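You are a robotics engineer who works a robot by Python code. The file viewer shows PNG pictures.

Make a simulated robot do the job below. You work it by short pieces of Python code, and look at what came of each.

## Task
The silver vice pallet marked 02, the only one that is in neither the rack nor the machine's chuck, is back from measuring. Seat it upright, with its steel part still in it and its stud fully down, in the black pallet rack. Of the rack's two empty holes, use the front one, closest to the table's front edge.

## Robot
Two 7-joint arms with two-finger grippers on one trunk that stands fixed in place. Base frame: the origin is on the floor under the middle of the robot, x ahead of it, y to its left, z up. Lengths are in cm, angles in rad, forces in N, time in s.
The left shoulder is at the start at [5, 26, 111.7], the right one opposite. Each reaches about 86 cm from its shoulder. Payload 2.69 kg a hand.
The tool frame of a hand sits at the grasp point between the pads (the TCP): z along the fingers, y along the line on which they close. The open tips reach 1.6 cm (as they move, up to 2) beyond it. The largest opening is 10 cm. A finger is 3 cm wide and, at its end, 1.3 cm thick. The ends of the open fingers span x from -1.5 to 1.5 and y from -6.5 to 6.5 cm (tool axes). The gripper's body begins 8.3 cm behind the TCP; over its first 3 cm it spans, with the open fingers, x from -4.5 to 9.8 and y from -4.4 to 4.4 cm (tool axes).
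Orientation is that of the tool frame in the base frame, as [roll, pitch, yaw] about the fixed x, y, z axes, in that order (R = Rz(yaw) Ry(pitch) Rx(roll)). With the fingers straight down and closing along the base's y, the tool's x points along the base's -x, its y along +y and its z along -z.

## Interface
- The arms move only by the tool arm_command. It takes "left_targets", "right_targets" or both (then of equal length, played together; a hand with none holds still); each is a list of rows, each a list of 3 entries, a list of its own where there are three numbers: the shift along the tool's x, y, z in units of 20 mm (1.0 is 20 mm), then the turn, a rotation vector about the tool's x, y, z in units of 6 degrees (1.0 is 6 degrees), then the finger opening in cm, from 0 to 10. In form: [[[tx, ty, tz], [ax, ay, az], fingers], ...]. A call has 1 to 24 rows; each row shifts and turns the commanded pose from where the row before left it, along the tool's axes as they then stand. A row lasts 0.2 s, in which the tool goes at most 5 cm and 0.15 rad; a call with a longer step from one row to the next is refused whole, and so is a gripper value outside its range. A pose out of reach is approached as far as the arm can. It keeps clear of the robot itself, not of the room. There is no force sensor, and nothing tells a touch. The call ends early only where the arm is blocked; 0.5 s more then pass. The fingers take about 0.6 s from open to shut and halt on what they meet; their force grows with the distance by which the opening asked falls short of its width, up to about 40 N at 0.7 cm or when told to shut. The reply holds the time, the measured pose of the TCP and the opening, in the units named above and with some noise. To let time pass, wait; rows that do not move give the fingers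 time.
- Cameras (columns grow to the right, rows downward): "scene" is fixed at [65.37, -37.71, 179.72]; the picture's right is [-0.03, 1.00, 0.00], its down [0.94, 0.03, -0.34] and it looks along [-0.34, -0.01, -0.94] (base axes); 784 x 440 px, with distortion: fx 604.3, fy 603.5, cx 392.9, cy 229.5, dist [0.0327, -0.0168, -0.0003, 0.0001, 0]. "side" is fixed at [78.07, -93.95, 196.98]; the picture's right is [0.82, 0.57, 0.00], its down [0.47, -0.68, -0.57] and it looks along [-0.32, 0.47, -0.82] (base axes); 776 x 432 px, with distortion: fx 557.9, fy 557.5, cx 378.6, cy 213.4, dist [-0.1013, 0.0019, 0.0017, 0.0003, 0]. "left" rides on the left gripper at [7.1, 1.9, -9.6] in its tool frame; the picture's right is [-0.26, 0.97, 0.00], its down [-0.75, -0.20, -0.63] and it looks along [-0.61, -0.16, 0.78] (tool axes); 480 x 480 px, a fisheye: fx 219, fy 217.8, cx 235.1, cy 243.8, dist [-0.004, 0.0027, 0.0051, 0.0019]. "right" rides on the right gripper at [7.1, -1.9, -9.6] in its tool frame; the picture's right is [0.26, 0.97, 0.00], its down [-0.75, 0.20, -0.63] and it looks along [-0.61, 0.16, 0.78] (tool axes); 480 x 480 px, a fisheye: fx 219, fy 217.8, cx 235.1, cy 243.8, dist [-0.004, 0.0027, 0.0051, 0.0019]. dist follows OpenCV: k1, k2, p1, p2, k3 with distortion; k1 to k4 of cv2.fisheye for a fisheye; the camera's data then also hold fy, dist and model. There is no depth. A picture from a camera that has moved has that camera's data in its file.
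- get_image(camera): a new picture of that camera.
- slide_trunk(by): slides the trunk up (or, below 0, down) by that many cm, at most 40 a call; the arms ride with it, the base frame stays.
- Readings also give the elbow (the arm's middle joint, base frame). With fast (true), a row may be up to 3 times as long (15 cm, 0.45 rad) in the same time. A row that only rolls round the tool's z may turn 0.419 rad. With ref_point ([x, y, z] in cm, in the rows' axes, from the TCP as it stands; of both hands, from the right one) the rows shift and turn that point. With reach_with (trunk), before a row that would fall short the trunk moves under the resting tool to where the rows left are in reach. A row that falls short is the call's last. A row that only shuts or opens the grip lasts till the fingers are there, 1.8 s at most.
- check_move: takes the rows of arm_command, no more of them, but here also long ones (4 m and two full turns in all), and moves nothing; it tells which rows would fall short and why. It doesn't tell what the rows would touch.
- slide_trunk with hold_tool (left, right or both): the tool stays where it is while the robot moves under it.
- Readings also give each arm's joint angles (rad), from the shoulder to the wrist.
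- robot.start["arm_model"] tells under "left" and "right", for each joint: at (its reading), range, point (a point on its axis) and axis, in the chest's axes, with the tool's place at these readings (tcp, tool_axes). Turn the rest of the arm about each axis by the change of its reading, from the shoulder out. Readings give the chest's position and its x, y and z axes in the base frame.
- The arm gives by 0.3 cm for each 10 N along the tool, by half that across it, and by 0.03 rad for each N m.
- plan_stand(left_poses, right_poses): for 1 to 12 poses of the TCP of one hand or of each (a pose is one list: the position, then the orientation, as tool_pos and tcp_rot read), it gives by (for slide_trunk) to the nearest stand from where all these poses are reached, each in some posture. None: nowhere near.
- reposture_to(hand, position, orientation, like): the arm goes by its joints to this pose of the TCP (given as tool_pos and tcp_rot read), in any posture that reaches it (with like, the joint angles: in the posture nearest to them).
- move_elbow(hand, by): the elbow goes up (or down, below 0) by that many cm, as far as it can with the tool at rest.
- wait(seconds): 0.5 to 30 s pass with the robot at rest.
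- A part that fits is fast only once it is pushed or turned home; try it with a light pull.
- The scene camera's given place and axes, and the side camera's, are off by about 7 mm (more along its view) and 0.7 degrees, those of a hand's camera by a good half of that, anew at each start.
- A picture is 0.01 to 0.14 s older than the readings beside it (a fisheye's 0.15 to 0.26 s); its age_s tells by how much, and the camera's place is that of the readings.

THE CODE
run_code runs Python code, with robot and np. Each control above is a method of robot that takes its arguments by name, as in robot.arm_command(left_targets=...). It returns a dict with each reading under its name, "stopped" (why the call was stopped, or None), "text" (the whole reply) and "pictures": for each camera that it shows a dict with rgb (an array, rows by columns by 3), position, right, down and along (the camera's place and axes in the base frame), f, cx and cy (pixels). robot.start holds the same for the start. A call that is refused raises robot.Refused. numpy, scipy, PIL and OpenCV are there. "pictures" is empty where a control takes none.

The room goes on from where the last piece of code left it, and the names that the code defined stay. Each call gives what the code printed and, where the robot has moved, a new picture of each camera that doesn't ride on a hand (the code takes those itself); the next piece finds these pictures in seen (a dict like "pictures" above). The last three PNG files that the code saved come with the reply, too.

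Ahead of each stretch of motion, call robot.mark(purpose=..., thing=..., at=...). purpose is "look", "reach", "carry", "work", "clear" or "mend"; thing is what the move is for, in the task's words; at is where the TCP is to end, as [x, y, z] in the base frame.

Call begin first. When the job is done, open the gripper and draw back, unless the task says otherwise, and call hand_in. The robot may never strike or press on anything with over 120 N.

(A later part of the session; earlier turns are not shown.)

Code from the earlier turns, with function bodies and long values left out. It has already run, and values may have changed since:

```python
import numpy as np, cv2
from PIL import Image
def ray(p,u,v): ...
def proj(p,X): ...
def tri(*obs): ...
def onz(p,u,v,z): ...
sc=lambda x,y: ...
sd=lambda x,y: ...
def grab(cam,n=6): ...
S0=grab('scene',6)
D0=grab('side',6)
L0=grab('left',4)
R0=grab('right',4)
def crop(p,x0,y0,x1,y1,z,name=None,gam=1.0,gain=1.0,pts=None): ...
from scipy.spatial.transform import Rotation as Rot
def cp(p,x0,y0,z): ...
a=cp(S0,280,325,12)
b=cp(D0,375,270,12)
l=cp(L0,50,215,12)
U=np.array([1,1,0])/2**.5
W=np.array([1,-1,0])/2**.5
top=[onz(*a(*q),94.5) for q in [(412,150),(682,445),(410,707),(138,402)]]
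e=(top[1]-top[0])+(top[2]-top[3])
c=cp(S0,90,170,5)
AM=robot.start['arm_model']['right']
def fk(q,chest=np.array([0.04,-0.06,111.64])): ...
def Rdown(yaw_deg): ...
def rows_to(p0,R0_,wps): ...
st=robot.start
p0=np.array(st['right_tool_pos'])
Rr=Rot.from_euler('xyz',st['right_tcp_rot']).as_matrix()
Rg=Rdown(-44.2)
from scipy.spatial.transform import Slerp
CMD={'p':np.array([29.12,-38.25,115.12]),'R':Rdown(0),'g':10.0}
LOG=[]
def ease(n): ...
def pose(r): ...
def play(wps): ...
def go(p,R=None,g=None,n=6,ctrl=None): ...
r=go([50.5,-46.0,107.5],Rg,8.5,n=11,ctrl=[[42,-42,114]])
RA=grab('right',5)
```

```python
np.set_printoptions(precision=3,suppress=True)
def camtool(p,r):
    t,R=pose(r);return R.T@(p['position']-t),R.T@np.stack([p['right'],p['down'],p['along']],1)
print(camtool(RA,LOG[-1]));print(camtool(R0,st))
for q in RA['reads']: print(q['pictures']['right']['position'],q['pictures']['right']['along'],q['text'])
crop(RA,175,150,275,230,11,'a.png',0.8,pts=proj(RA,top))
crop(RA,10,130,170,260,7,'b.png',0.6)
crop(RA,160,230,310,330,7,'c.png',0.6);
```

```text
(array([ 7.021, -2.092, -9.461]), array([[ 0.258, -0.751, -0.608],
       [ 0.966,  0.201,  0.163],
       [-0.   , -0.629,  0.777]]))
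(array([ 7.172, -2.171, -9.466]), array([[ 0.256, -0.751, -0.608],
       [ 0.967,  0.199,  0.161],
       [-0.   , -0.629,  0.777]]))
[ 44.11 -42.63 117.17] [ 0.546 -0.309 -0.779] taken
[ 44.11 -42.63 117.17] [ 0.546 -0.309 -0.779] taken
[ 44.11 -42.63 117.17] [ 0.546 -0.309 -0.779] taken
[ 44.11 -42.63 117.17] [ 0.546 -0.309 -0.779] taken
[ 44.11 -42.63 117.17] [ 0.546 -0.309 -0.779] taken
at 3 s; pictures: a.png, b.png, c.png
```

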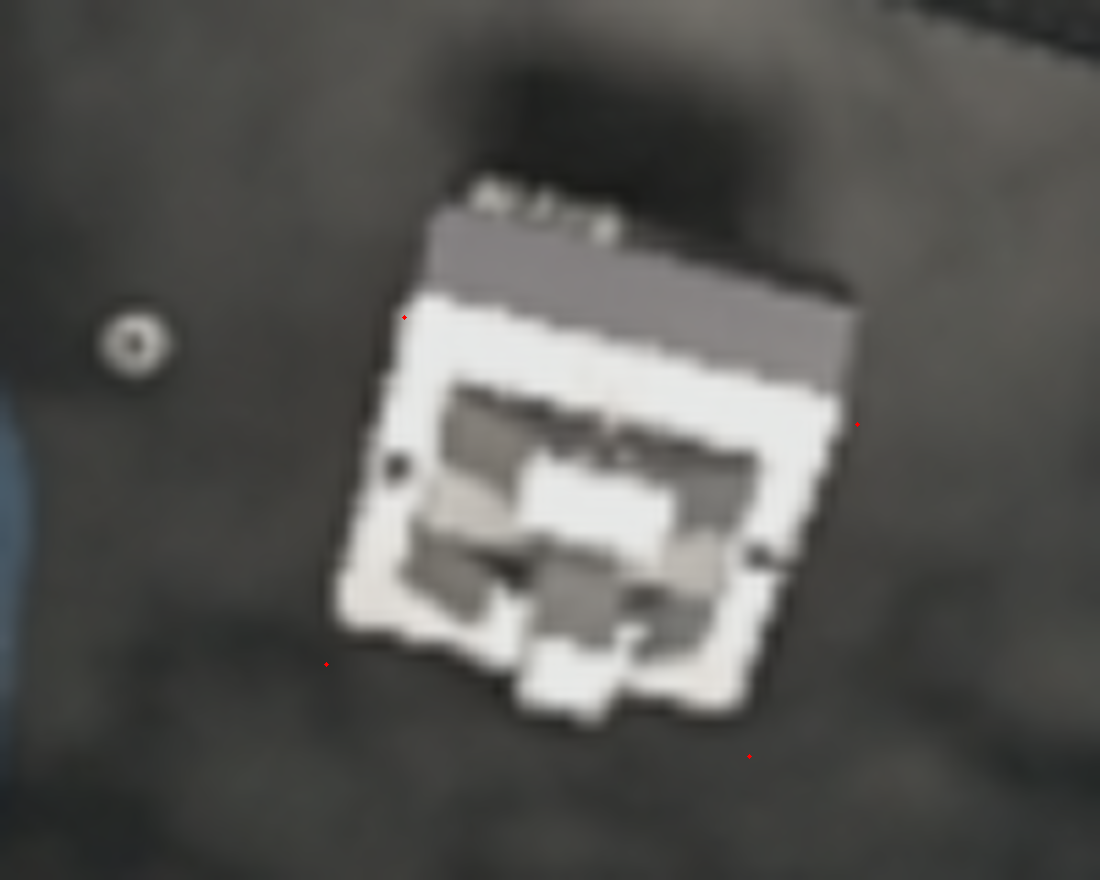

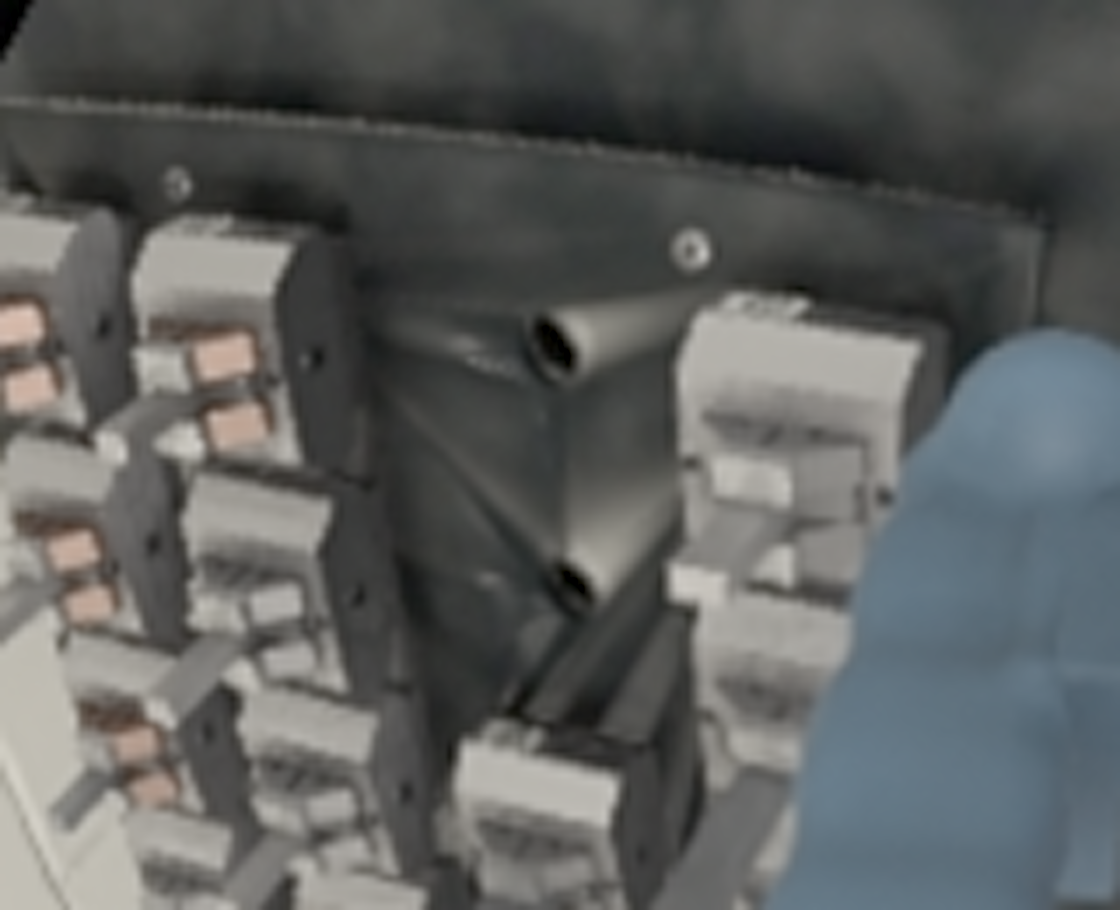

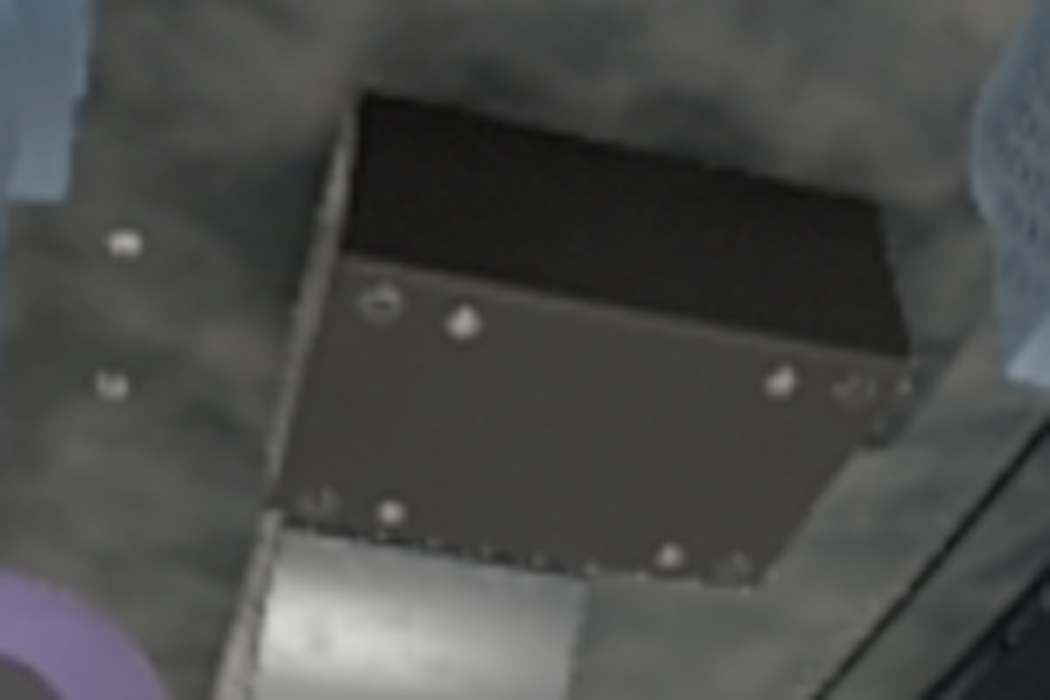

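```python
from scipy.optimize import least_squares
def gray(p): return np.asarray(p['rgb'],float).mean(2)
def blob(p,u,v,rad,sign=1):
    g=cv2.resize(gray(p).astype(np.float32),None,fx=4,fy=4,interpolation=cv2.INTER_CUBIC)
    for _ in range(6):
        cu,cv_=(u+.5)*4-.5,(v+.5)*4-.5;R=int((rad+2)*4)+2
        x0,y0=int(cu)-R,int(cv_)-R
        sub=g[max(y0,0):y0+2*R+1,max(x0,0):x0+2*R+1]
        yy,xx=np.mgrid[max(y0,0):max(y0,0)+sub.shape[0],max(x0,0):max(x0,0)+sub.shape[1]]
        d=np.hypot(xx-cu,yy-cv_)/4
        bg=np.median(sub[(d>rad)&(d<rad+1.5)])
        w=np.clip(sign*(sub-bg),0,None)*(d<=rad); m=w.max()
        w=np.clip(w-0.2*m,0,0.35*m)
        u=((w*xx).sum()/w.sum()+.5)/4-.5;v=((w*yy).sum()/w.sum()+.5)/4-.5
    return u,v
V={'S':S0,'D':D0,'R0':R0,'RA':RA}
OBS=[]  # name, view, u, v, sigma
def add(n,vw,uv,sig=0.3,rad=None,sign=1):
    u,v=uv[-2:]
    if rad:
        u2,v2=blob(V[vw],u,v,rad,sign)
        if np.hypot(u2-u,v2-v)>0.8: print('moved',n,vw,u,v,u2,v2)
        u,v=u2,v2
    OBS[:]=[o for o in OBS if not(o[0]==n and o[1]==vw)]
    OBS.append((n,vw,u,v,sig))
ra=cp(RA,175,150,11);rb=cp(RA,10,130,7);rc=cp(RA,160,230,7);r0=cp(R0,60,150,3)
for n,s_,d_ in [('T1',(735,701),(757,272)),('K1',(552,443),(528,266)),('K2',(304,168),(225,314)),('T2',(365,1060),(837,606)),('K3',(136,795),(578,634)),('B1',(581,1063),(950,412))]:
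    add(n,'S',sc(*s_),.2,4.2);add(n,'D',sd(*d_),.2,3.5)
add('T0','S',(142,170.5),.3,3.8);add('T0','D',sd(15,358),.3,3.2)
add('T1','RA',ra(136,344),.2,4.5);add('K1','RA',rb(690,249),.2,4);add('K2','RA',rb(177,183),.3,3);add('T2','RA',rc(124,242),.3,3.2);add('B1','RA',rc(380,302),.3,4)
add('B2','RA',rc(464,323),.5,3.3);add('B2','D',sd(990,409),.5,3.2)
add('B3','RA',rc(781,381),.5,3.3);add('B3','D',sd(1147,381),.5,3.2)
add('B4','RA',rc(390,511),.5,2.8);add('B4','D',sd(1028,569),.5,3.2)
add('B5','RA',rc(669,555),.5,2.8);add('B5','D',sd(1191,538),.5,3.2)
add('K1','R0',r0(123,103),.3,3);add('T2','R0',r0(86,339),.4,2.2)
add('H1','S',c(587,534),.5);add('H1','D',sd(459,334),.5);add('H1','RA',rb(555,346),.6);add('H1','R0',r0(64,86),.6)
add('H2','S',c(415,675),.5);add('H2','D',sd(472,456),.5);add('H2','RA',rb(573,588),.6);add('H2','R0',r0(23,135),.6)
add('Pd1','S',a(292,291),.3);add('Pd2','S',a(526,555),.3);add('Pd1','RA',ra(396,465),.3);add('Pd2','RA',ra(759,556),.3)
add('Pd1','D',b(257,309),.4);add('Pd2','D',b(498,270),.4)
for n,q,r_,h in [('c1',(412,150),(210,203),(411,288)),('c2',(682,445),(492,152),(843,398)),('c3',(410,707),(550,383),(742,715)),('c4',(138,402),(260,430),(334,622))]:
    add(n,'S',a(*q),.6);add(n,'D',b(*r_),.8);add(n,'RA',ra(*h),.6)
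add('e1','S',a(468,120),.6);add('e1','RA',ra(434,208),.6);add('e2','S',a(738,412),.6);add('e2','RA',ra(860,310),.6)
add('Pt','S',a(368,377),.5);add('Pt','RA',ra(569,680),.6)
crop(R0,0,100,130,280,6,'a.png',0.6,pts=proj(R0,[[31.01,-72.93,91.63],[41.82,-61.94,91.44],[63.92,-66.58,88.26]]))
def camR(p): 
    M=np.stack([p['right'],p['down'],p['along']],1);u,_,vt=np.linalg.svd(M);return u@vt
CT=np.array([7.1,-2.13,-9.46]); CR=camtool(RA,LOG[-1])[1]; u_,_,vt_=np.linalg.svd(CR);CR=u_@vt_
def corr(p,x,hand,dv=None):
    q=dict(p);R=camR(p)
    if hand:
        Rt=R@CR.T
        pos=p['position']+Rt@x[:3];R=Rt@Rot.from_rotvec(x[3:6]).as_matrix()@CR
        if dv is not None: pos=pos+dv[:3];R=Rot.from_rotvec(dv[3:]).as_matrix()@R
    else:
        pos=p['position']+x[:3];R=Rot.from_rotvec(x[3:6]).as_matrix()@R
    q['position']=pos;q['right'],q['down'],q['along']=R.T;return q
LEVEL=[['T0','T1','T2'],['K1','K2','K3'],['H1','H2'],['Pd1','Pd2'],['c1','c2','c3','c4'],['e1','e2'],['B2','B3','B4','B5']]
EXTRA=[]
def BA(show=True):
    names=sorted({o[0] for o in OBS if sum(k[0]==o[0] for k in OBS)>1});hv=[k for k in V if k[0]=='R']
    X0=np.array([tri(*[(V[o[1]],o[2],o[3]) for o in OBS if o[0]==n])[0] for n in names])
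    ob=[o for o in OBS if o[0] in names]
    def unpack(x):
        C={}
        for k in V:
            if k[0]=='S':C[k]=corr(V[k],x[0:6],False)
            elif k[0]=='D':C[k]=corr(V[k],x[6:12],False)
            else:
                i=hv.index(k);C[k]=corr(V[k],x[12:18],True,x[18+6*i:24+6*i])
        return C,dict(zip(names,x[18+6*len(hv):].reshape(-1,3)))
    def f(x):
        C,X=unpack(x);res=[]
        for k in V:
            oo=[o for o in ob if o[1]==k]
            if oo:
                res.append(((proj(C[k],[X[o[0]] for o in oo])-np.array([o[2:4] for o in oo]))/np.array([[o[4]] for o in oo])).ravel())
        res+= [x[0:3]/0.6,x[3:6]/0.009,x[6:9]/0.6,x[9:12]/0.009,x[12:15]/0.3,x[15:18]/0.005]
        for i in range(len(hv)): res+=[x[18+6*i:21+6*i]/0.04,x[21+6*i:24+6*i]/0.0015]
        for g in LEVEL:
            z=np.array([X[n][2] for n in g if n in X])
            if len(z)>1: res.append((z-z.mean())/0.03)
        for e in EXTRA: res.append(np.atleast_1d(e(C,X,x)))
        return np.concatenate(res)
    x0=np.concatenate([np.zeros(18+6*len(hv)),X0.ravel()])
    s_=least_squares(f,x0,loss='soft_l1',f_scale=1.5,x_scale='jac')
    C,X=unpack(s_.x);cov=np.linalg.inv(s_.jac.T@s_.jac);sd_=np.sqrt(np.diag(cov))
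    if show:
        print('cost',s_.cost,len(s_.fun)-len(x0))
        for i,n in enumerate(['scene','side','hand']): print(n,s_.x[6*i:6*i+3],np.degrees(s_.x[6*i+3:6*i+6]),'+-',sd_[6*i:6*i+3],np.degrees(sd_[6*i+3:6*i+6]))
        for i,k in enumerate(hv): print(k,s_.x[18+6*i:21+6*i],np.degrees(s_.x[21+6*i:24+6*i]))
        for n in names:
            print(n,X[n],'u,w %.2f %.2f'%(X[n]@U,X[n]@W),' '.join('%s:%.1f'%(o[1],np.linalg.norm(proj(C[o[1]],X[n])[0]-o[2:4])) for o in ob if o[0]==n))
    return C,X,s_.x
C,X,xx=BA()
```

```text
moved K2 S 175.625 211.625 173.00890246443484 218.40202729048713
cost 130.4245682027052 76
scene [ 0.484 -0.231  0.388] [ 0.109 -0.137 -0.835] +- [0.39  0.381 0.401] [0.227 0.207 0.269]
side [-0.071 -0.323 -0.236] [-0.249 -0.32   0.05 ] +- [0.47  0.504 0.487] [0.255 0.237 0.26 ]
hand [ 0.217 -0.175  0.033] [-0.139  0.042 -0.224] +- [0.203 0.209 0.287] [0.198 0.217 0.249]
R0 [ 0.004 -0.003 -0.003] [0.009 0.041 0.017]
RA [-0.006  0.005  0.003] [-0.023 -0.028  0.001]
B1 [ 64.317 -57.895  93.038] u,w 4.54 86.42 S:0.1 D:0.1 RA:0.3
B2 [ 65.832 -56.598  93.074] u,w 6.53 86.57 RA:0.1 D:0.1
B3 [ 71.454 -51.014  93.076] u,w 14.45 86.60 RA:0.2 D:0.2
B4 [ 71.407 -62.215  93.075] u,w 6.50 94.49 RA:0.0 D:0.0
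B5 [ 77.006 -56.628  93.074] u,w 14.41 94.49 RA:0.1 D:0.0
H1 [ 41.031 -67.182  89.066] u,w -18.49 76.52 S:0.2 D:0.3 RA:0.1 R0:0.3
H2 [ 45.594 -71.837  89.066] u,w -18.56 83.04 S:0.3 D:0.3 RA:0.5 R0:0.4
K1 [ 41.7   -62.267  89.288] u,w -14.54 73.52 S:0.0 D:0.0 RA:0.1 R0:0.5
K2 [ 30.813 -73.735  89.3  ] u,w -30.35 73.93 S:4.4 D:2.1 RA:2.5
K3 [ 55.224 -75.921  89.29 ] u,w -14.64 92.73 S:0.1 D:0.1
Pd1 [ 52.439 -50.847  92.534] u,w 1.13 73.03 S:0.1 RA:0.1 D:0.1
Pd2 [ 55.473 -47.86   92.533] u,w 5.38 73.07 S:0.1 RA:0.1 D:0.1
Pt [ 53.977 -49.344  96.371] u,w 3.28 73.06 S:0.1 RA:0.1
T0 [ 21.977 -81.265  86.776] u,w -41.92 73.00 S:0.2 D:0.3
T1 [ 51.012 -54.842  86.778] u,w -2.71 74.85 S:0.1 D:0.1 RA:0.0
T2 [ 64.237 -67.153  86.784] u,w -2.06 92.91 S:0.1 D:0.1 RA:0.4 R0:12.7
c1 [ 50.703 -49.556  92.511] u,w 0.81 70.89 S:0.3 D:0.4 RA:0.1
c2 [ 54.161 -46.091  92.514] u,w 5.71 70.89 S:0.1 D:0.3 RA:0.2
c3 [ 57.273 -49.086  92.512] u,w 5.79 75.21 S:0.2 D:0.4 RA:0.2
c4 [ 53.786 -52.595  92.512] u,w 0.84 75.22 S:0.2 D:0.5 RA:0.1
e1 [ 50.217 -49.022  91.73 ] u,w 0.84 70.17 S:0.4 RA:0.4
e2 [ 53.631 -45.531  91.727] u,w 5.73 70.12 S:0.3 RA:0.3
at 3 s; pictures: a.png
```

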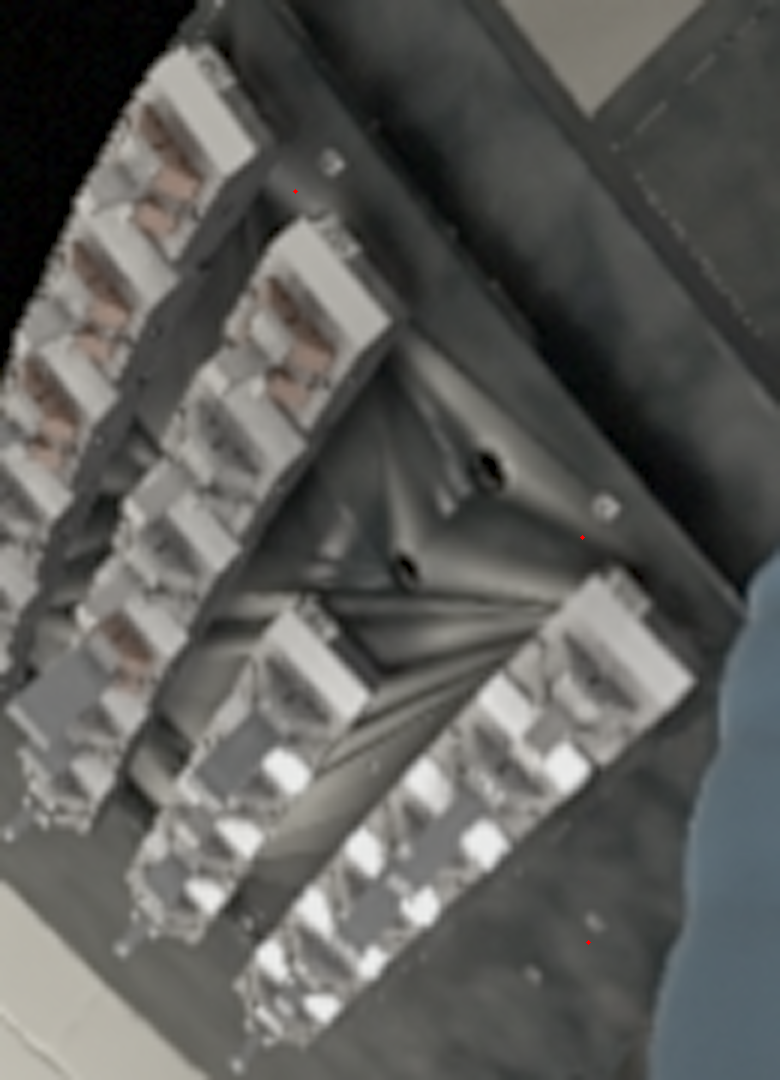

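```python
r0b=cp(R0,0,100,6)
add('K2','S',c(431,209),.4);add('K2','R0',r0b(332,162),.3,3);add('T2','R0',r0b(594,922),.4,2.2)
add('T3','R0',r0b(532,974),.4,2.2);add('T3','RA',rc(112,386),.4,3)
C,X,xx=BA()
print('left cam',(lambda t,R:(R.T@(L0['position']-t)))(np.array(st['left_tool_pos']),Rot.from_euler('xyz',st['left_tcp_rot']).as_matrix()))
```

```text
cost 7.084599793601574 79
scene [ 0.347 -0.141  0.112] [ 0.    -0.191 -0.681] +- [0.367 0.367 0.379] [0.216 0.194 0.247]
side [-0.082 -0.101 -0.37 ] [-0.284 -0.325  0.098] +- [0.458 0.466 0.473] [0.24  0.229 0.24 ]
hand [ 0.181 -0.069 -0.058] [ 0.02  -0.169 -0.136] +- [0.192 0.187 0.284] [0.169 0.188 0.229]
R0 [ 0.001 -0.002  0.01 ] [-0.029 -0.016 -0.005]
RA [-0.002  0.004 -0.009] [ 0.021 -0.017  0.017]
B1 [ 64.327 -57.876  93.275] u,w 4.56 86.41 S:0.1 D:0.1 RA:0.1
B2 [ 65.84  -56.603  93.329] u,w 6.53 86.58 RA:0.1 D:0.0
B3 [ 71.431 -51.042  93.331] u,w 14.42 86.60 RA:0.1 D:0.1
B4 [ 71.399 -62.202  93.331] u,w 6.50 94.47 RA:0.1 D:0.1
B5 [ 76.969 -56.635  93.33 ] u,w 14.38 94.47 RA:0.1 D:0.1
H1 [ 41.169 -67.166  89.354] u,w -18.38 76.60 S:0.2 D:0.3 RA:0.3 R0:0.5
H2 [ 45.719 -71.802  89.356] u,w -18.44 83.10 S:0.3 D:0.3 RA:0.3 R0:0.2
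K1 [ 41.821 -62.274  89.531] u,w -14.46 73.61 S:0.2 D:0.1 RA:0.0 R0:0.2
K2 [ 30.637 -73.358  89.539] u,w -30.21 73.54 D:0.1 RA:0.1 S:0.5 R0:0.2
K3 [ 55.314 -75.846  89.531] u,w -14.52 92.74 S:0.0 D:0.0
Pd1 [ 52.5   -50.872  92.776] u,w 1.15 73.09 S:0.0 RA:0.0 D:0.1
Pd2 [ 55.513 -47.897  92.777] u,w 5.39 73.12 S:0.0 RA:0.1 D:0.1
Pt [ 54.023 -49.363  96.597] u,w 3.30 73.11 S:0.0 RA:0.0
T0 [ 22.234 -81.234  87.026] u,w -41.72 73.16 S:0.0 D:0.0
T1 [ 51.087 -54.87   87.027] u,w -2.68 74.92 S:0.0 D:0.0 RA:0.0
T2 [ 64.264 -67.106  87.022] u,w -2.01 92.89 S:0.0 D:0.1 RA:0.1 R0:0.1
T3 [ 68.801 -71.373  87.325] u,w -1.82 99.12 R0:0.0 RA:0.0
c1 [ 50.771 -49.586  92.755] u,w 0.84 70.96 S:0.2 D:0.4 RA:0.0
c2 [ 54.206 -46.137  92.758] u,w 5.71 70.95 S:0.1 D:0.3 RA:0.1
c3 [ 57.304 -49.116  92.756] u,w 5.79 75.25 S:0.3 D:0.4 RA:0.3
c4 [ 53.841 -52.611  92.756] u,w 0.87 75.27 S:0.1 D:0.5 RA:0.2
e1 [ 50.287 -49.052  91.993] u,w 0.87 70.24 S:0.3 RA:0.3
e2 [ 53.676 -45.582  91.99 ] u,w 5.72 70.19 S:0.2 RA:0.2
left cam [ 7.149  1.898 -9.579]
at 3 s; pictures: none, as the robot has not moved
```

```python
Rg=Rdown(-44.7)
robot.mark(purpose='reach',thing='silver vice pallet 02',at=[54.0,-49.35,91.5])
r=go([54.0,-49.33,97.0],Rg,7.5,n=7,ctrl=[[54.0,-49.33,103]])
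RB=grab('right',5);V['RB']=RB;LB=r
print(camtool(RB,r)[0])
crop(RB,0,0,480,480,2,'a.png',0.7)
CB=corr(RB,xx[12:18],True)
crop(RB,160,130,320,270,7,'b.png',0.8,pts=proj(CB,[X[n] for n in X]))
crop(RB,0,100,170,230,7,'c.png',0.6,pts=proj(CB,[X[n] for n in X]));
```

```text
stopped None t 5.1 pos [ 53.88 -49.5   96.97] err [-0.12 -0.17 -0.03] roterr(deg) [ 0.227  0.017 -0.139] open 7.47 q [-0.812, 2.334, 0.396, 1.274, -0.888, 1.248, -2.314] chest [0.04, -0.06, 111.64]
[ 6.95  -1.851 -9.584]
at 5 s; pictures: scene, side, a.png, b.png, c.png
```

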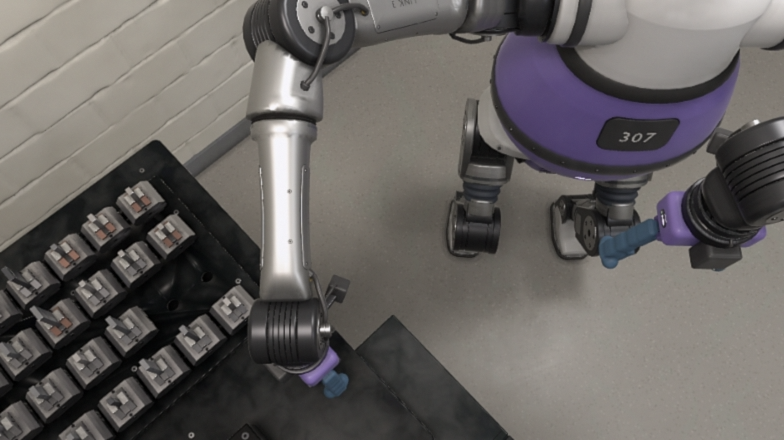

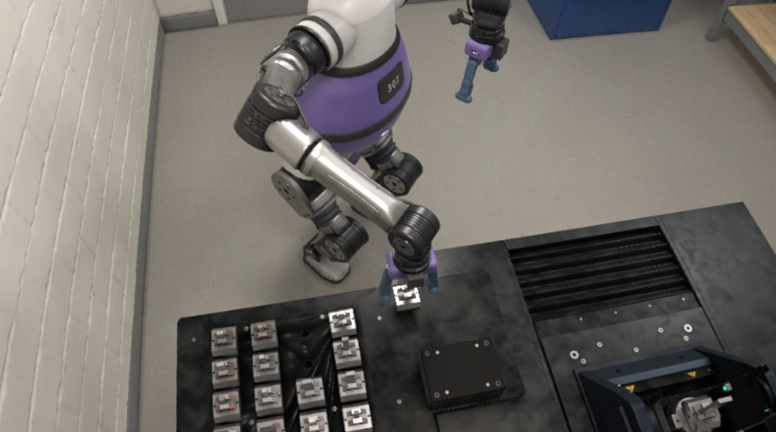

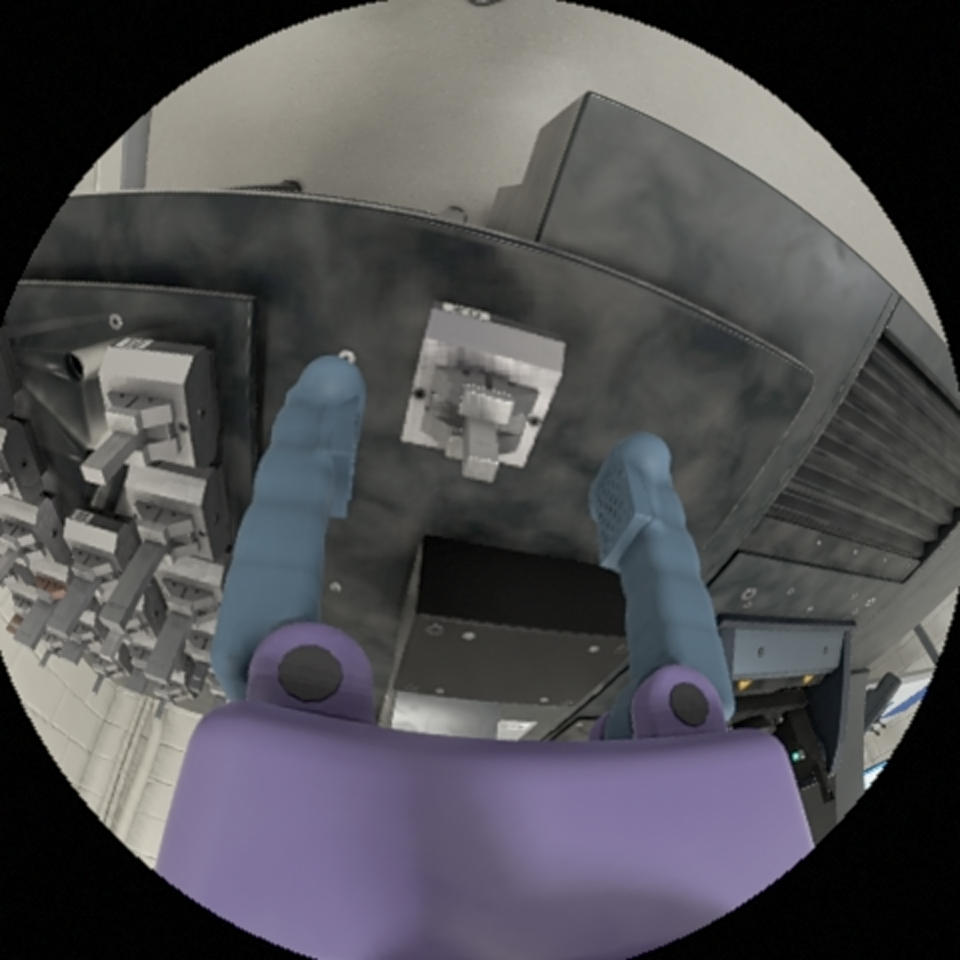

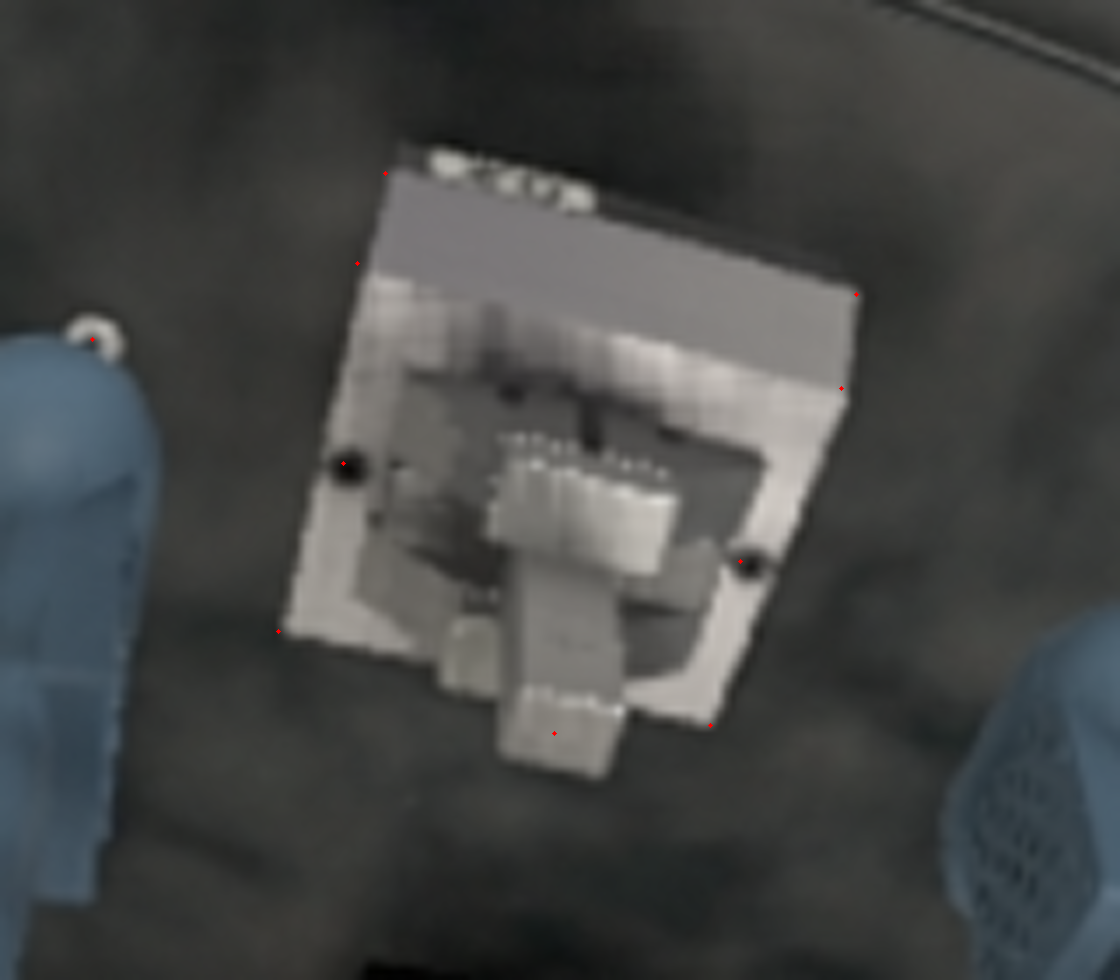

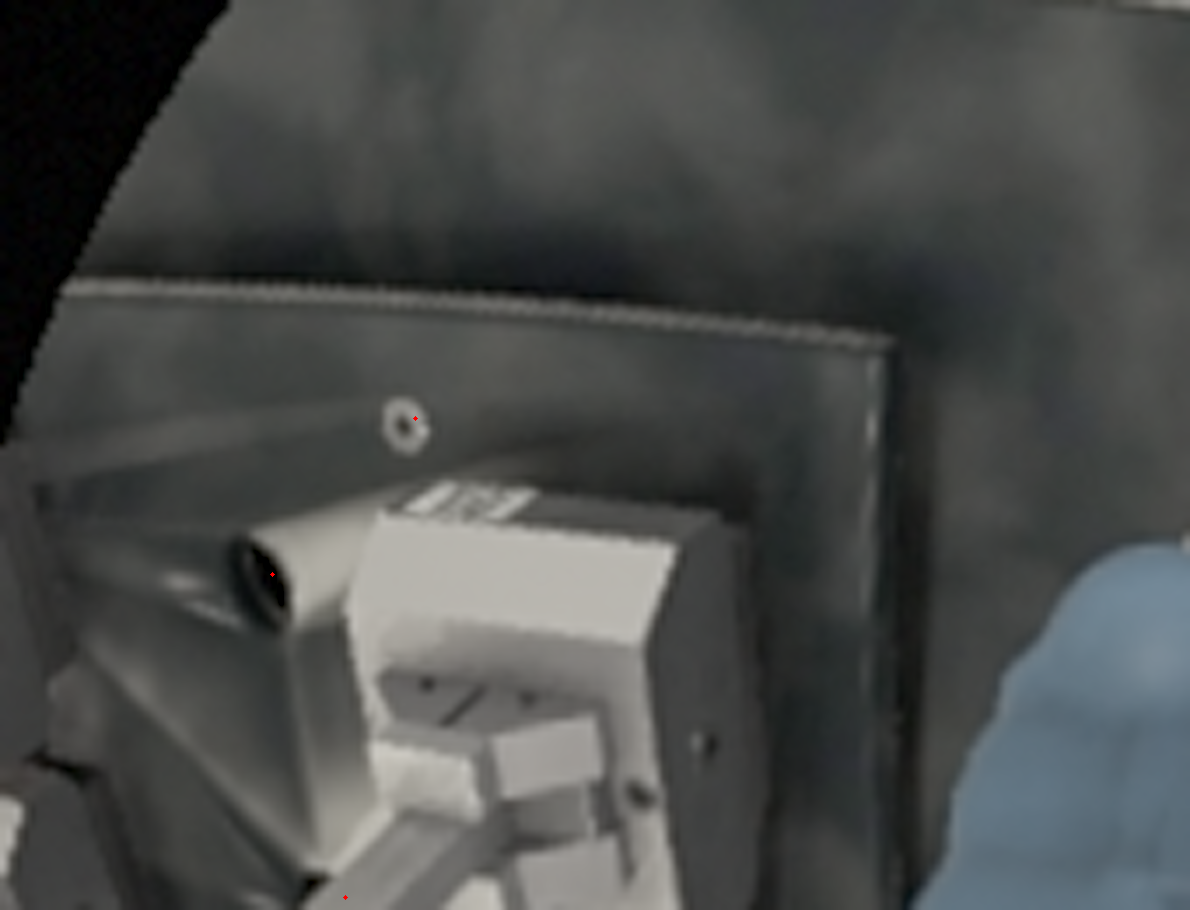

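```python
bb=cp(RB,160,130,7);bc=cp(RB,0,100,7)
add('Pd1','RB',bb(348,467),.25);add('Pd2','RB',bb(749,564),.25)
for n,q in [('c1',(362,269)),('c2',(850,395)),('c3',(714,727)),('c4',(281,634)),('e1',(391,171)),('e2',(859,294)),('Pt',(561,734))]: add(n,'RB',bb(*q),.5)
add('T1','RB',bb(94,342),.5);add('K1','RB',bc(406,426),.2,5);add('H1','RB',bc(262,582),1.0)
for n,rad in [('T2',3.5),('B1',4.5),('B2',3.8),('B3',3.5),('B4',2.8),('B5',2.8)]:
    add(n,'RB',proj(CB,X[n])[0],.5,rad)
add('Nd2','RB',bc(640,796),.3);add('Nd2','RA',rb(885,496),.4);add('Nd2','S',c(764,739),.3);add('Nd1','S',c(670,637),.3);add('Nd1','RA',rb(688,462),.8);add('Nd1','D',sd(560,280),.6);LEVEL.append(['Nd1','Nd2'])
C,X,xx=BA()
CT=np.array([7.1,-1.9,-9.6])
def tcp_from_cam(p):
    Rt=camR(p)@CR.T;return p['position']-Rt@CT,Rt
for k,r_,cm in [('R0',st,[29.12,-38.25,115.12]),('RA',LOG[0],[50.5,-46,107.5]),('RB',LOG[1],[54,-49.33,97])]:
    print(k,'cam',tcp_from_cam(V[k])[0],'read',np.array(r_['right_tool_pos']),'fk',fk(r_['right_joint angles'])[0],'cmd',cm)
def toolcam(p):
    q=dict(p);q['position']=CT+xx[12:15];q['right'],q['down'],q['along']=(Rot.from_rotvec(xx[15:18]).as_matrix()@CR).T;return q
TC=toolcam(RB)
pv1=blob(RB,155,336,17,-1);pv2=blob(RB,343.5,352,13,-1);print(pv1,pv2)
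for pv in(pv1,pv2):
    o,d=ray(TC,*pv);print(d/-d[0])
crop(RB,110,160,200,280,8,'a.png',0.7);crop(RB,280,200,360,300,9,'b.png',0.7);crop(RB,110,300,380,380,4,'c.png',0.7,pts=[pv1,pv2]);
```

```text
moved T2 RB 167.07905015378805 291.77201587284304 167.37164667042796 292.8364484831018
moved B1 RB 216.25849184587548 312.1908903627549 216.83641049213188 314.0932823493555
moved B2 RB 233.08614631966347 315.9457705574373 234.0022893159074 317.4403227103273
moved B3 RB 295.03446416648814 322.87168534248394 296.4418828737092 324.014015473724
moved B4 RB 218.51631926394197 343.45446637067107 219.48091159775575 345.0465132670643
moved B5 RB 270.39294988004224 348.28082516362696 271.60337243109666 349.4215353462636
cost 19.680397782133447 123
scene [ 0.079 -0.382 -0.15 ] [ 0.006 -0.189 -0.64 ] +- [0.331 0.376 0.387] [0.214 0.185 0.236]
side [-0.249  0.159 -0.894] [-0.27  -0.237  0.165] +- [0.451 0.452 0.486] [0.235 0.23  0.233]
hand [ 0.091 -0.314 -0.222] [ 0.012 -0.202 -0.154] +- [0.176 0.187 0.314] [0.146 0.16  0.221]
R0 [ 0.006 -0.005  0.013] [-0.043 -0.027  0.01 ]
RA [-0.005  0.03   0.022] [-0.014 -0.03   0.077]
RB [-0.001 -0.022 -0.034] [ 0.054  0.009 -0.072]
B1 [ 64.082 -57.944  93.744] u,w 4.34 86.29 S:0.0 D:0.1 RA:0.2 RB:0.4
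B2 [ 65.578 -56.674  93.791] u,w 6.30 86.44 RA:0.2 D:0.1 RB:0.1
B3 [ 71.11  -51.143  93.792] u,w 14.12 86.45 RA:0.1 D:0.2 RB:0.2
B4 [ 71.114 -62.215  93.797] u,w 6.29 94.28 RA:0.2 D:0.1 RB:0.3
B5 [ 76.615 -56.682  93.792] u,w 14.09 94.26 RA:0.2 D:0.1 RB:0.2
H1 [ 41.135 -67.168  89.866] u,w -18.41 76.58 S:0.2 D:0.3 RA:0.4 R0:0.4 RB:0.4
H2 [ 45.648 -71.754  89.866] u,w -18.46 83.02 S:0.3 D:0.3 RA:0.2 R0:0.1
K1 [ 41.774 -62.316  90.048] u,w -14.53 73.60 S:0.2 D:0.1 RA:0.1 R0:0.3 RB:0.1
K2 [ 30.704 -73.308  90.045] u,w -30.13 73.55 D:0.1 RA:0.0 S:0.5 R0:0.2
K3 [ 55.163 -75.758  90.041] u,w -14.56 92.58 S:0.0 D:0.1
Nd1 [ 45.104 -63.198  93.379] u,w -12.79 76.58 S:0.2 RA:0.4 D:2.4
Nd2 [ 48.079 -60.13   93.372] u,w -8.52 76.52 RB:0.1 RA:0.1 S:0.1
Pd1 [ 52.345 -51.003  93.196] u,w 0.95 73.08 S:0.1 RA:0.1 D:0.1 RB:0.1
Pd2 [ 55.324 -48.052  93.196] u,w 5.14 73.10 S:0.0 RA:0.1 D:0.1 RB:0.1
Pt [ 53.848 -49.521  96.9  ] u,w 3.06 73.09 S:0.1 RA:0.4 RB:0.1
T0 [ 22.363 -81.129  87.541] u,w -41.55 73.18 S:0.0 D:0.0
T1 [ 50.948 -54.969  87.54 ] u,w -2.84 74.89 S:0.0 D:0.0 RA:0.0 RB:0.2
T2 [ 64.024 -67.09   87.537] u,w -2.17 92.71 S:0.0 D:0.1 RA:0.1 R0:0.1 RB:0.0
T3 [ 68.52  -71.311  87.852] u,w -1.97 98.88 R0:0.1 RA:0.1
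c1 [ 50.656 -49.753  93.17 ] u,w 0.64 71.00 S:0.3 D:0.4 RA:0.2 RB:0.2
c2 [ 54.058 -46.337  93.174] u,w 5.46 70.99 S:0.3 D:0.5 RA:0.1 RB:0.2
c3 [ 57.074 -49.28   93.164] u,w 5.51 75.20 S:0.1 D:0.5 RA:0.5 RB:0.3
c4 [ 53.658 -52.728  93.167] u,w 0.66 75.23 S:0.1 D:0.4 RA:0.3 RB:0.1
e1 [ 50.149 -49.202  92.356] u,w 0.67 70.25 S:0.3 RA:0.6 RB:0.1
e2 [ 53.498 -45.802  92.352] u,w 5.44 70.22 S:0.4 RA:0.1 RB:0.2
R0 cam [ 29.053 -38.463 115.065] read [ 29.12 -38.17 115.2 ] fk [ 29.171 -38.3   115.114] cmd [29.12, -38.25, 115.12]
RA cam [ 50.482 -46.242 107.551] read [ 50.56 -46.05 107.69] fk [ 50.56  -46.128 107.545] cmd [50.5, -46, 107.5]
RB cam [ 54.013 -49.577  96.95 ] read [ 53.88 -49.5   96.97] fk [ 54.024 -49.419  96.903] cmd [54, -49.33, 97]
(np.float64(153.66549779481574), np.float64(345.01345465722244)) (np.float64(343.7935209855349), np.float64(353.5102747565703))
[-1.    -0.123  0.394]
[-1.     0.954  0.43 ]
at 5 s; pictures: a.png, b.png, c.png
```

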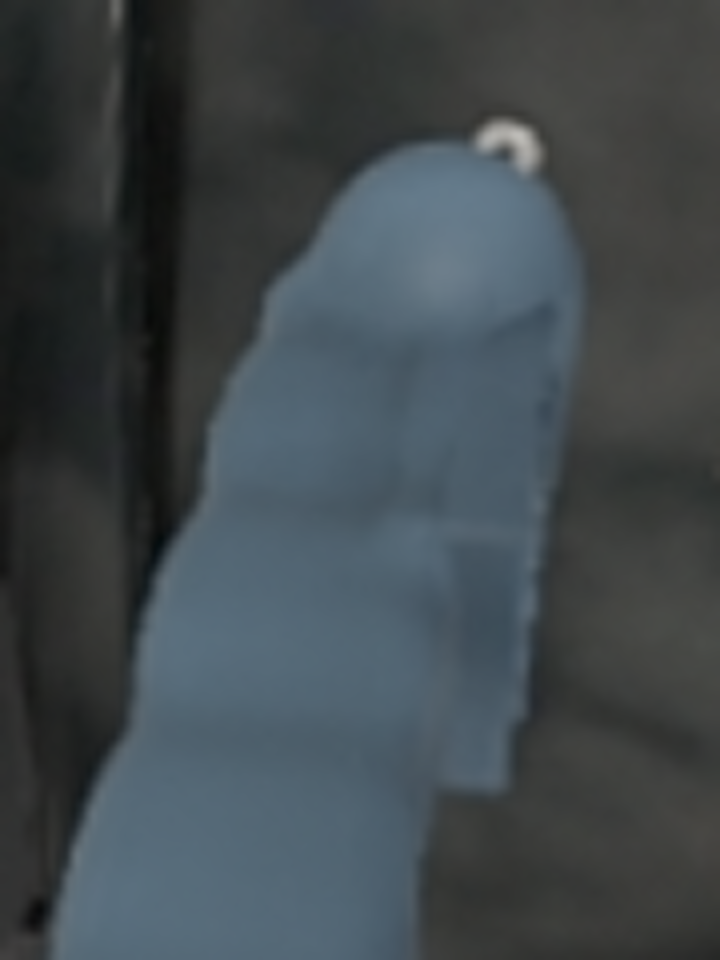

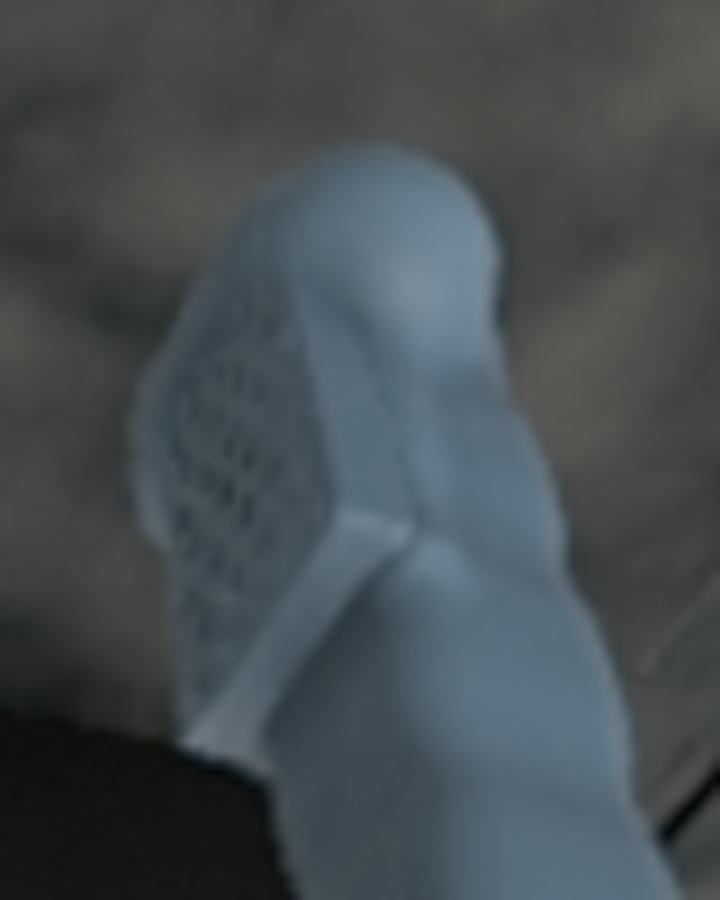

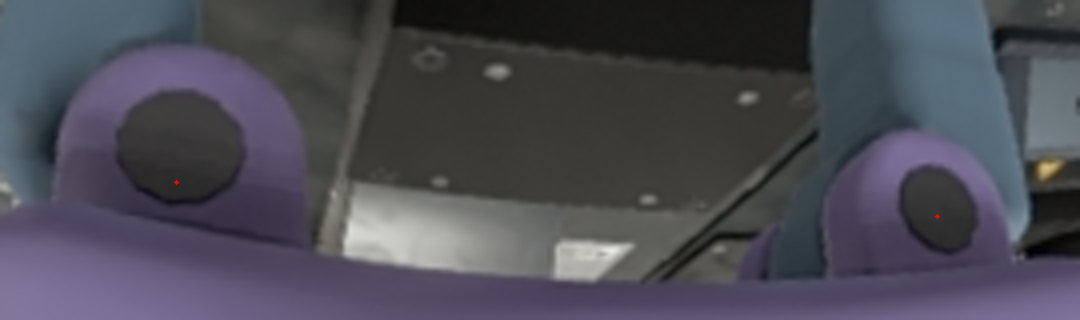

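```python
from scipy.ndimage import map_coordinates
def edgepts(p,u,v,r0_,r1,angs,chan):
    g=chan(np.asarray(p['rgb'],float));out=[]
    for an in np.radians(angs):
        rr=np.arange(r0_,r1,0.1);s_=map_coordinates(g,[v+rr*np.sin(an),u+rr*np.cos(an)],order=3)
        d=-np.gradient(s_);i=np.argmax(d);lo,hi=max(i-10,0),min(i+11,len(rr));w=np.clip(d[lo:hi],0,None)
        rm=(rr[lo:hi]*w).sum()/w.sum();out.append((u+rm*np.cos(an),v+rm*np.sin(an)))
    return np.array(out)
def cone(p,pts):
    D=np.array([ray(p,*q)[1] for q in pts]);n=np.linalg.lstsq(D,np.ones(len(D)),rcond=None)[0]
    ax=n/np.linalg.norm(n);an=np.arccos(D@ax);return ax,an.mean(),an.std()
blue=lambda im:im[...,2]-im[...,0]
out=[]
for nm,p,ce in [('R0',R0,[(148,194),(335,235)]),('RA',RA,[(160,194),(326,231)]),('RB',RB,[(166,194),(322,229)])]:
    pts=[];axs=[]
    for (u,v),angs in zip(ce,[np.arange(-140,0,8),np.arange(-115,0,8)]):
        e=edgepts(p,u,v,8,24,angs,blue);pts+=list(e);ax,an,sdv=cone(TC,e);axs.append(ax/ax[2]);print(nm,ax/ax[2],'r/depth',np.sin(an)/ax[2],sdv)
    out.append(crop(p,110,160,360,270,5,None,0.7,pts=pts))
    if nm=='R0':
        dz=11.7/(axs[1][1]-axs[0][1]);print('depth',dz,'cam',np.array([0.85,-5.85,0.95])-axs[0]*dz,np.array([0.85,5.85,0.95])-axs[1]*dz)
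    print('ycam/depth',-(axs[0][1]+axs[1][1])/2,'sep/depth',axs[1][1]-axs[0][1])
Image.fromarray(np.vstack(out)).save('a.png')
fa=cp(RB,110,160,8);fb=cp(RB,280,200,9);fc=cp(RB,110,300,4)
for n,q in [('Lnear',fa(535,537)),('Lfar',fa(508,790)),('Rnear',fb(338,513)),('Rfar',fb(180,745)),('Rtipnear',fb(292,272)),('Ltipnear',fa(560,298)),('pv1',fc(181,146)),('pv2',fc(938,209))]:
    d=ray(TC,*q[1:])[1];print(n,d/d[2])
print(TC['position'])
```

```text
R0 [-0.574 -0.326  1.   ] r/depth 0.0889351169731329 0.0012812148091618245
R0 [-0.566  0.785  1.   ] r/depth 0.08397261104710249 0.00029468097624581137
depth 10.530367410709214 cam [ 6.897 -2.418 -9.58 ] [ 6.808 -2.418 -9.58 ]
ycam/depth -0.22963300462801692 sep/depth 1.11107234379128
RA [-0.563 -0.255  1.   ] r/depth 0.08790510391154047 0.0010297700849141783
RA [-0.552  0.705  1.   ] r/depth 0.0809409756960258 0.00042939849585113
ycam/depth -0.2252771650655727 sep/depth 0.9599482517449964
RB [-0.561 -0.228  1.   ] r/depth 0.08870741923229353 0.0007383099586701669
RB [-0.551  0.674  1.   ] r/depth 0.08244503280069392 0.0005603814081330006
ycam/depth -0.22322387545731498 sep/depth 0.9018283312562848
Lnear [-0.753 -0.143  1.   ]
Lfar [-1.008 -0.141  1.   ]
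Rnear [-0.751  0.756  1.   ]
Rfar [-1.014  0.755  1.   ]
Rtipnear [-0.567  0.617  1.   ]
Ltipnear [-0.558 -0.148  1.   ]
pv1 [-2.26  -0.286  1.   ]
pv2 [-2.268  2.178  1.   ]
[ 7.191 -2.214 -9.822]
at 5 s; pictures: a.png
```

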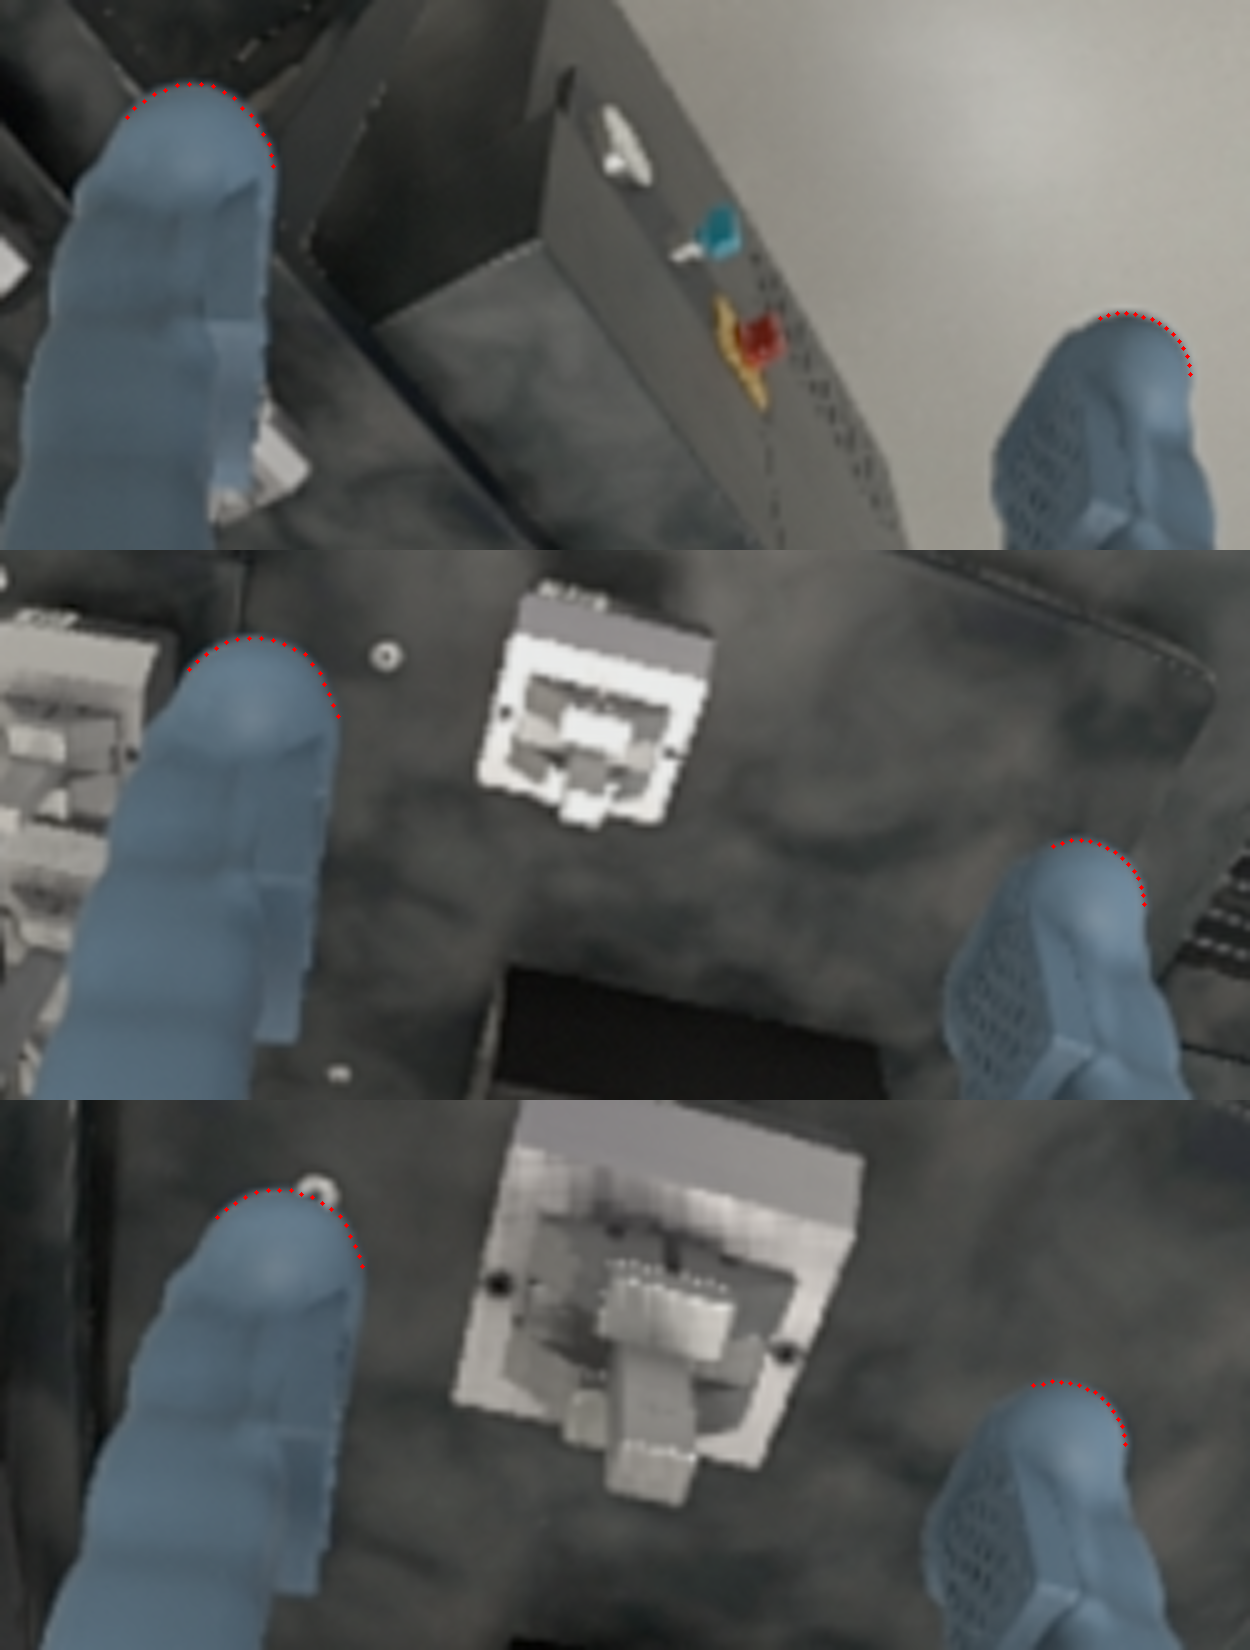

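```python
r=robot.wait(seconds=0.5);print(r['text'])
RB2=grab('right',3);print(RB2['position'],RB['position'])
axs=[]
for (u,v),angs in zip([(166,194),(322,229)],[np.arange(-140,0,8),np.arange(-115,0,8)]):
    e=edgepts(RB2,u,v,8,24,angs,blue);ax,an,sdv=cone(TC,e);print(ax/ax[2],np.sin(an)/ax[2])
for p in (RA,RB):
    for q in p['reads']:
        q=q['pictures']['right'];print([ (lambda ax:round(ax[1]/ax[2],3))(cone(TC,edgepts(q,u,v,8,26,angs,blue))[0]) for (u,v),angs in zip([(163,194),(324,230)],[np.arange(-140,0,8),np.arange(-115,0,8)])],end=' ')
    print()
```

```text
t: 5.6
left_tool_pos: [43.79, -8.23, 115.61]
left_tcp_rot: [-3.142, 0.0, -3.141]
left_opening: 10.02
left_joint angles: [2.028, -0.099, -1.408, 1.122, -1.196, 1.857, -1.829]
left_elbow: [34.08, 20.58, 126.38]
right_tool_pos: [53.89, -49.51, 96.97]
right_tcp_rot: [3.139, -0.003, 2.359]
right_opening: 7.54
right_joint angles: [-0.812, 2.334, 0.396, 1.274, -0.888, 1.248, -2.314]
right_elbow: [23.14, -49.19, 126.56]
trunk travel left (down, up): [-17.5, 14.8]
chest position: [0.04, -0.06, 111.64]
chest axes: [[1.0, 0.0, 0.0], [0.0, 1.0, 0.0], [0.0, 0.0, 1.0]]
[ 47.65 -45.96 106.56] [ 47.65 -45.95 106.57]
[-0.559 -0.211  1.   ] 0.08785789805293692
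[-0.548  0.655  1.   ] 0.08046937890401681
[np.float64(-0.256), np.float64(0.705)] [np.float64(-0.254), np.float64(0.704)] [np.float64(-0.254), np.float64(0.705)] [np.float64(-0.255), np.float64(0.705)] [np.float64(-0.254), np.float64(0.705)] 
[np.float64(-0.227), np.float64(0.674)] [np.float64(-0.228), np.float64(0.677)] [np.float64(-0.227), np.float64(0.676)] [np.float64(-0.227), np.float64(0.675)] [np.float64(-0.227), np.float64(0.674)]
at 6 s; pictures: scene, side
```

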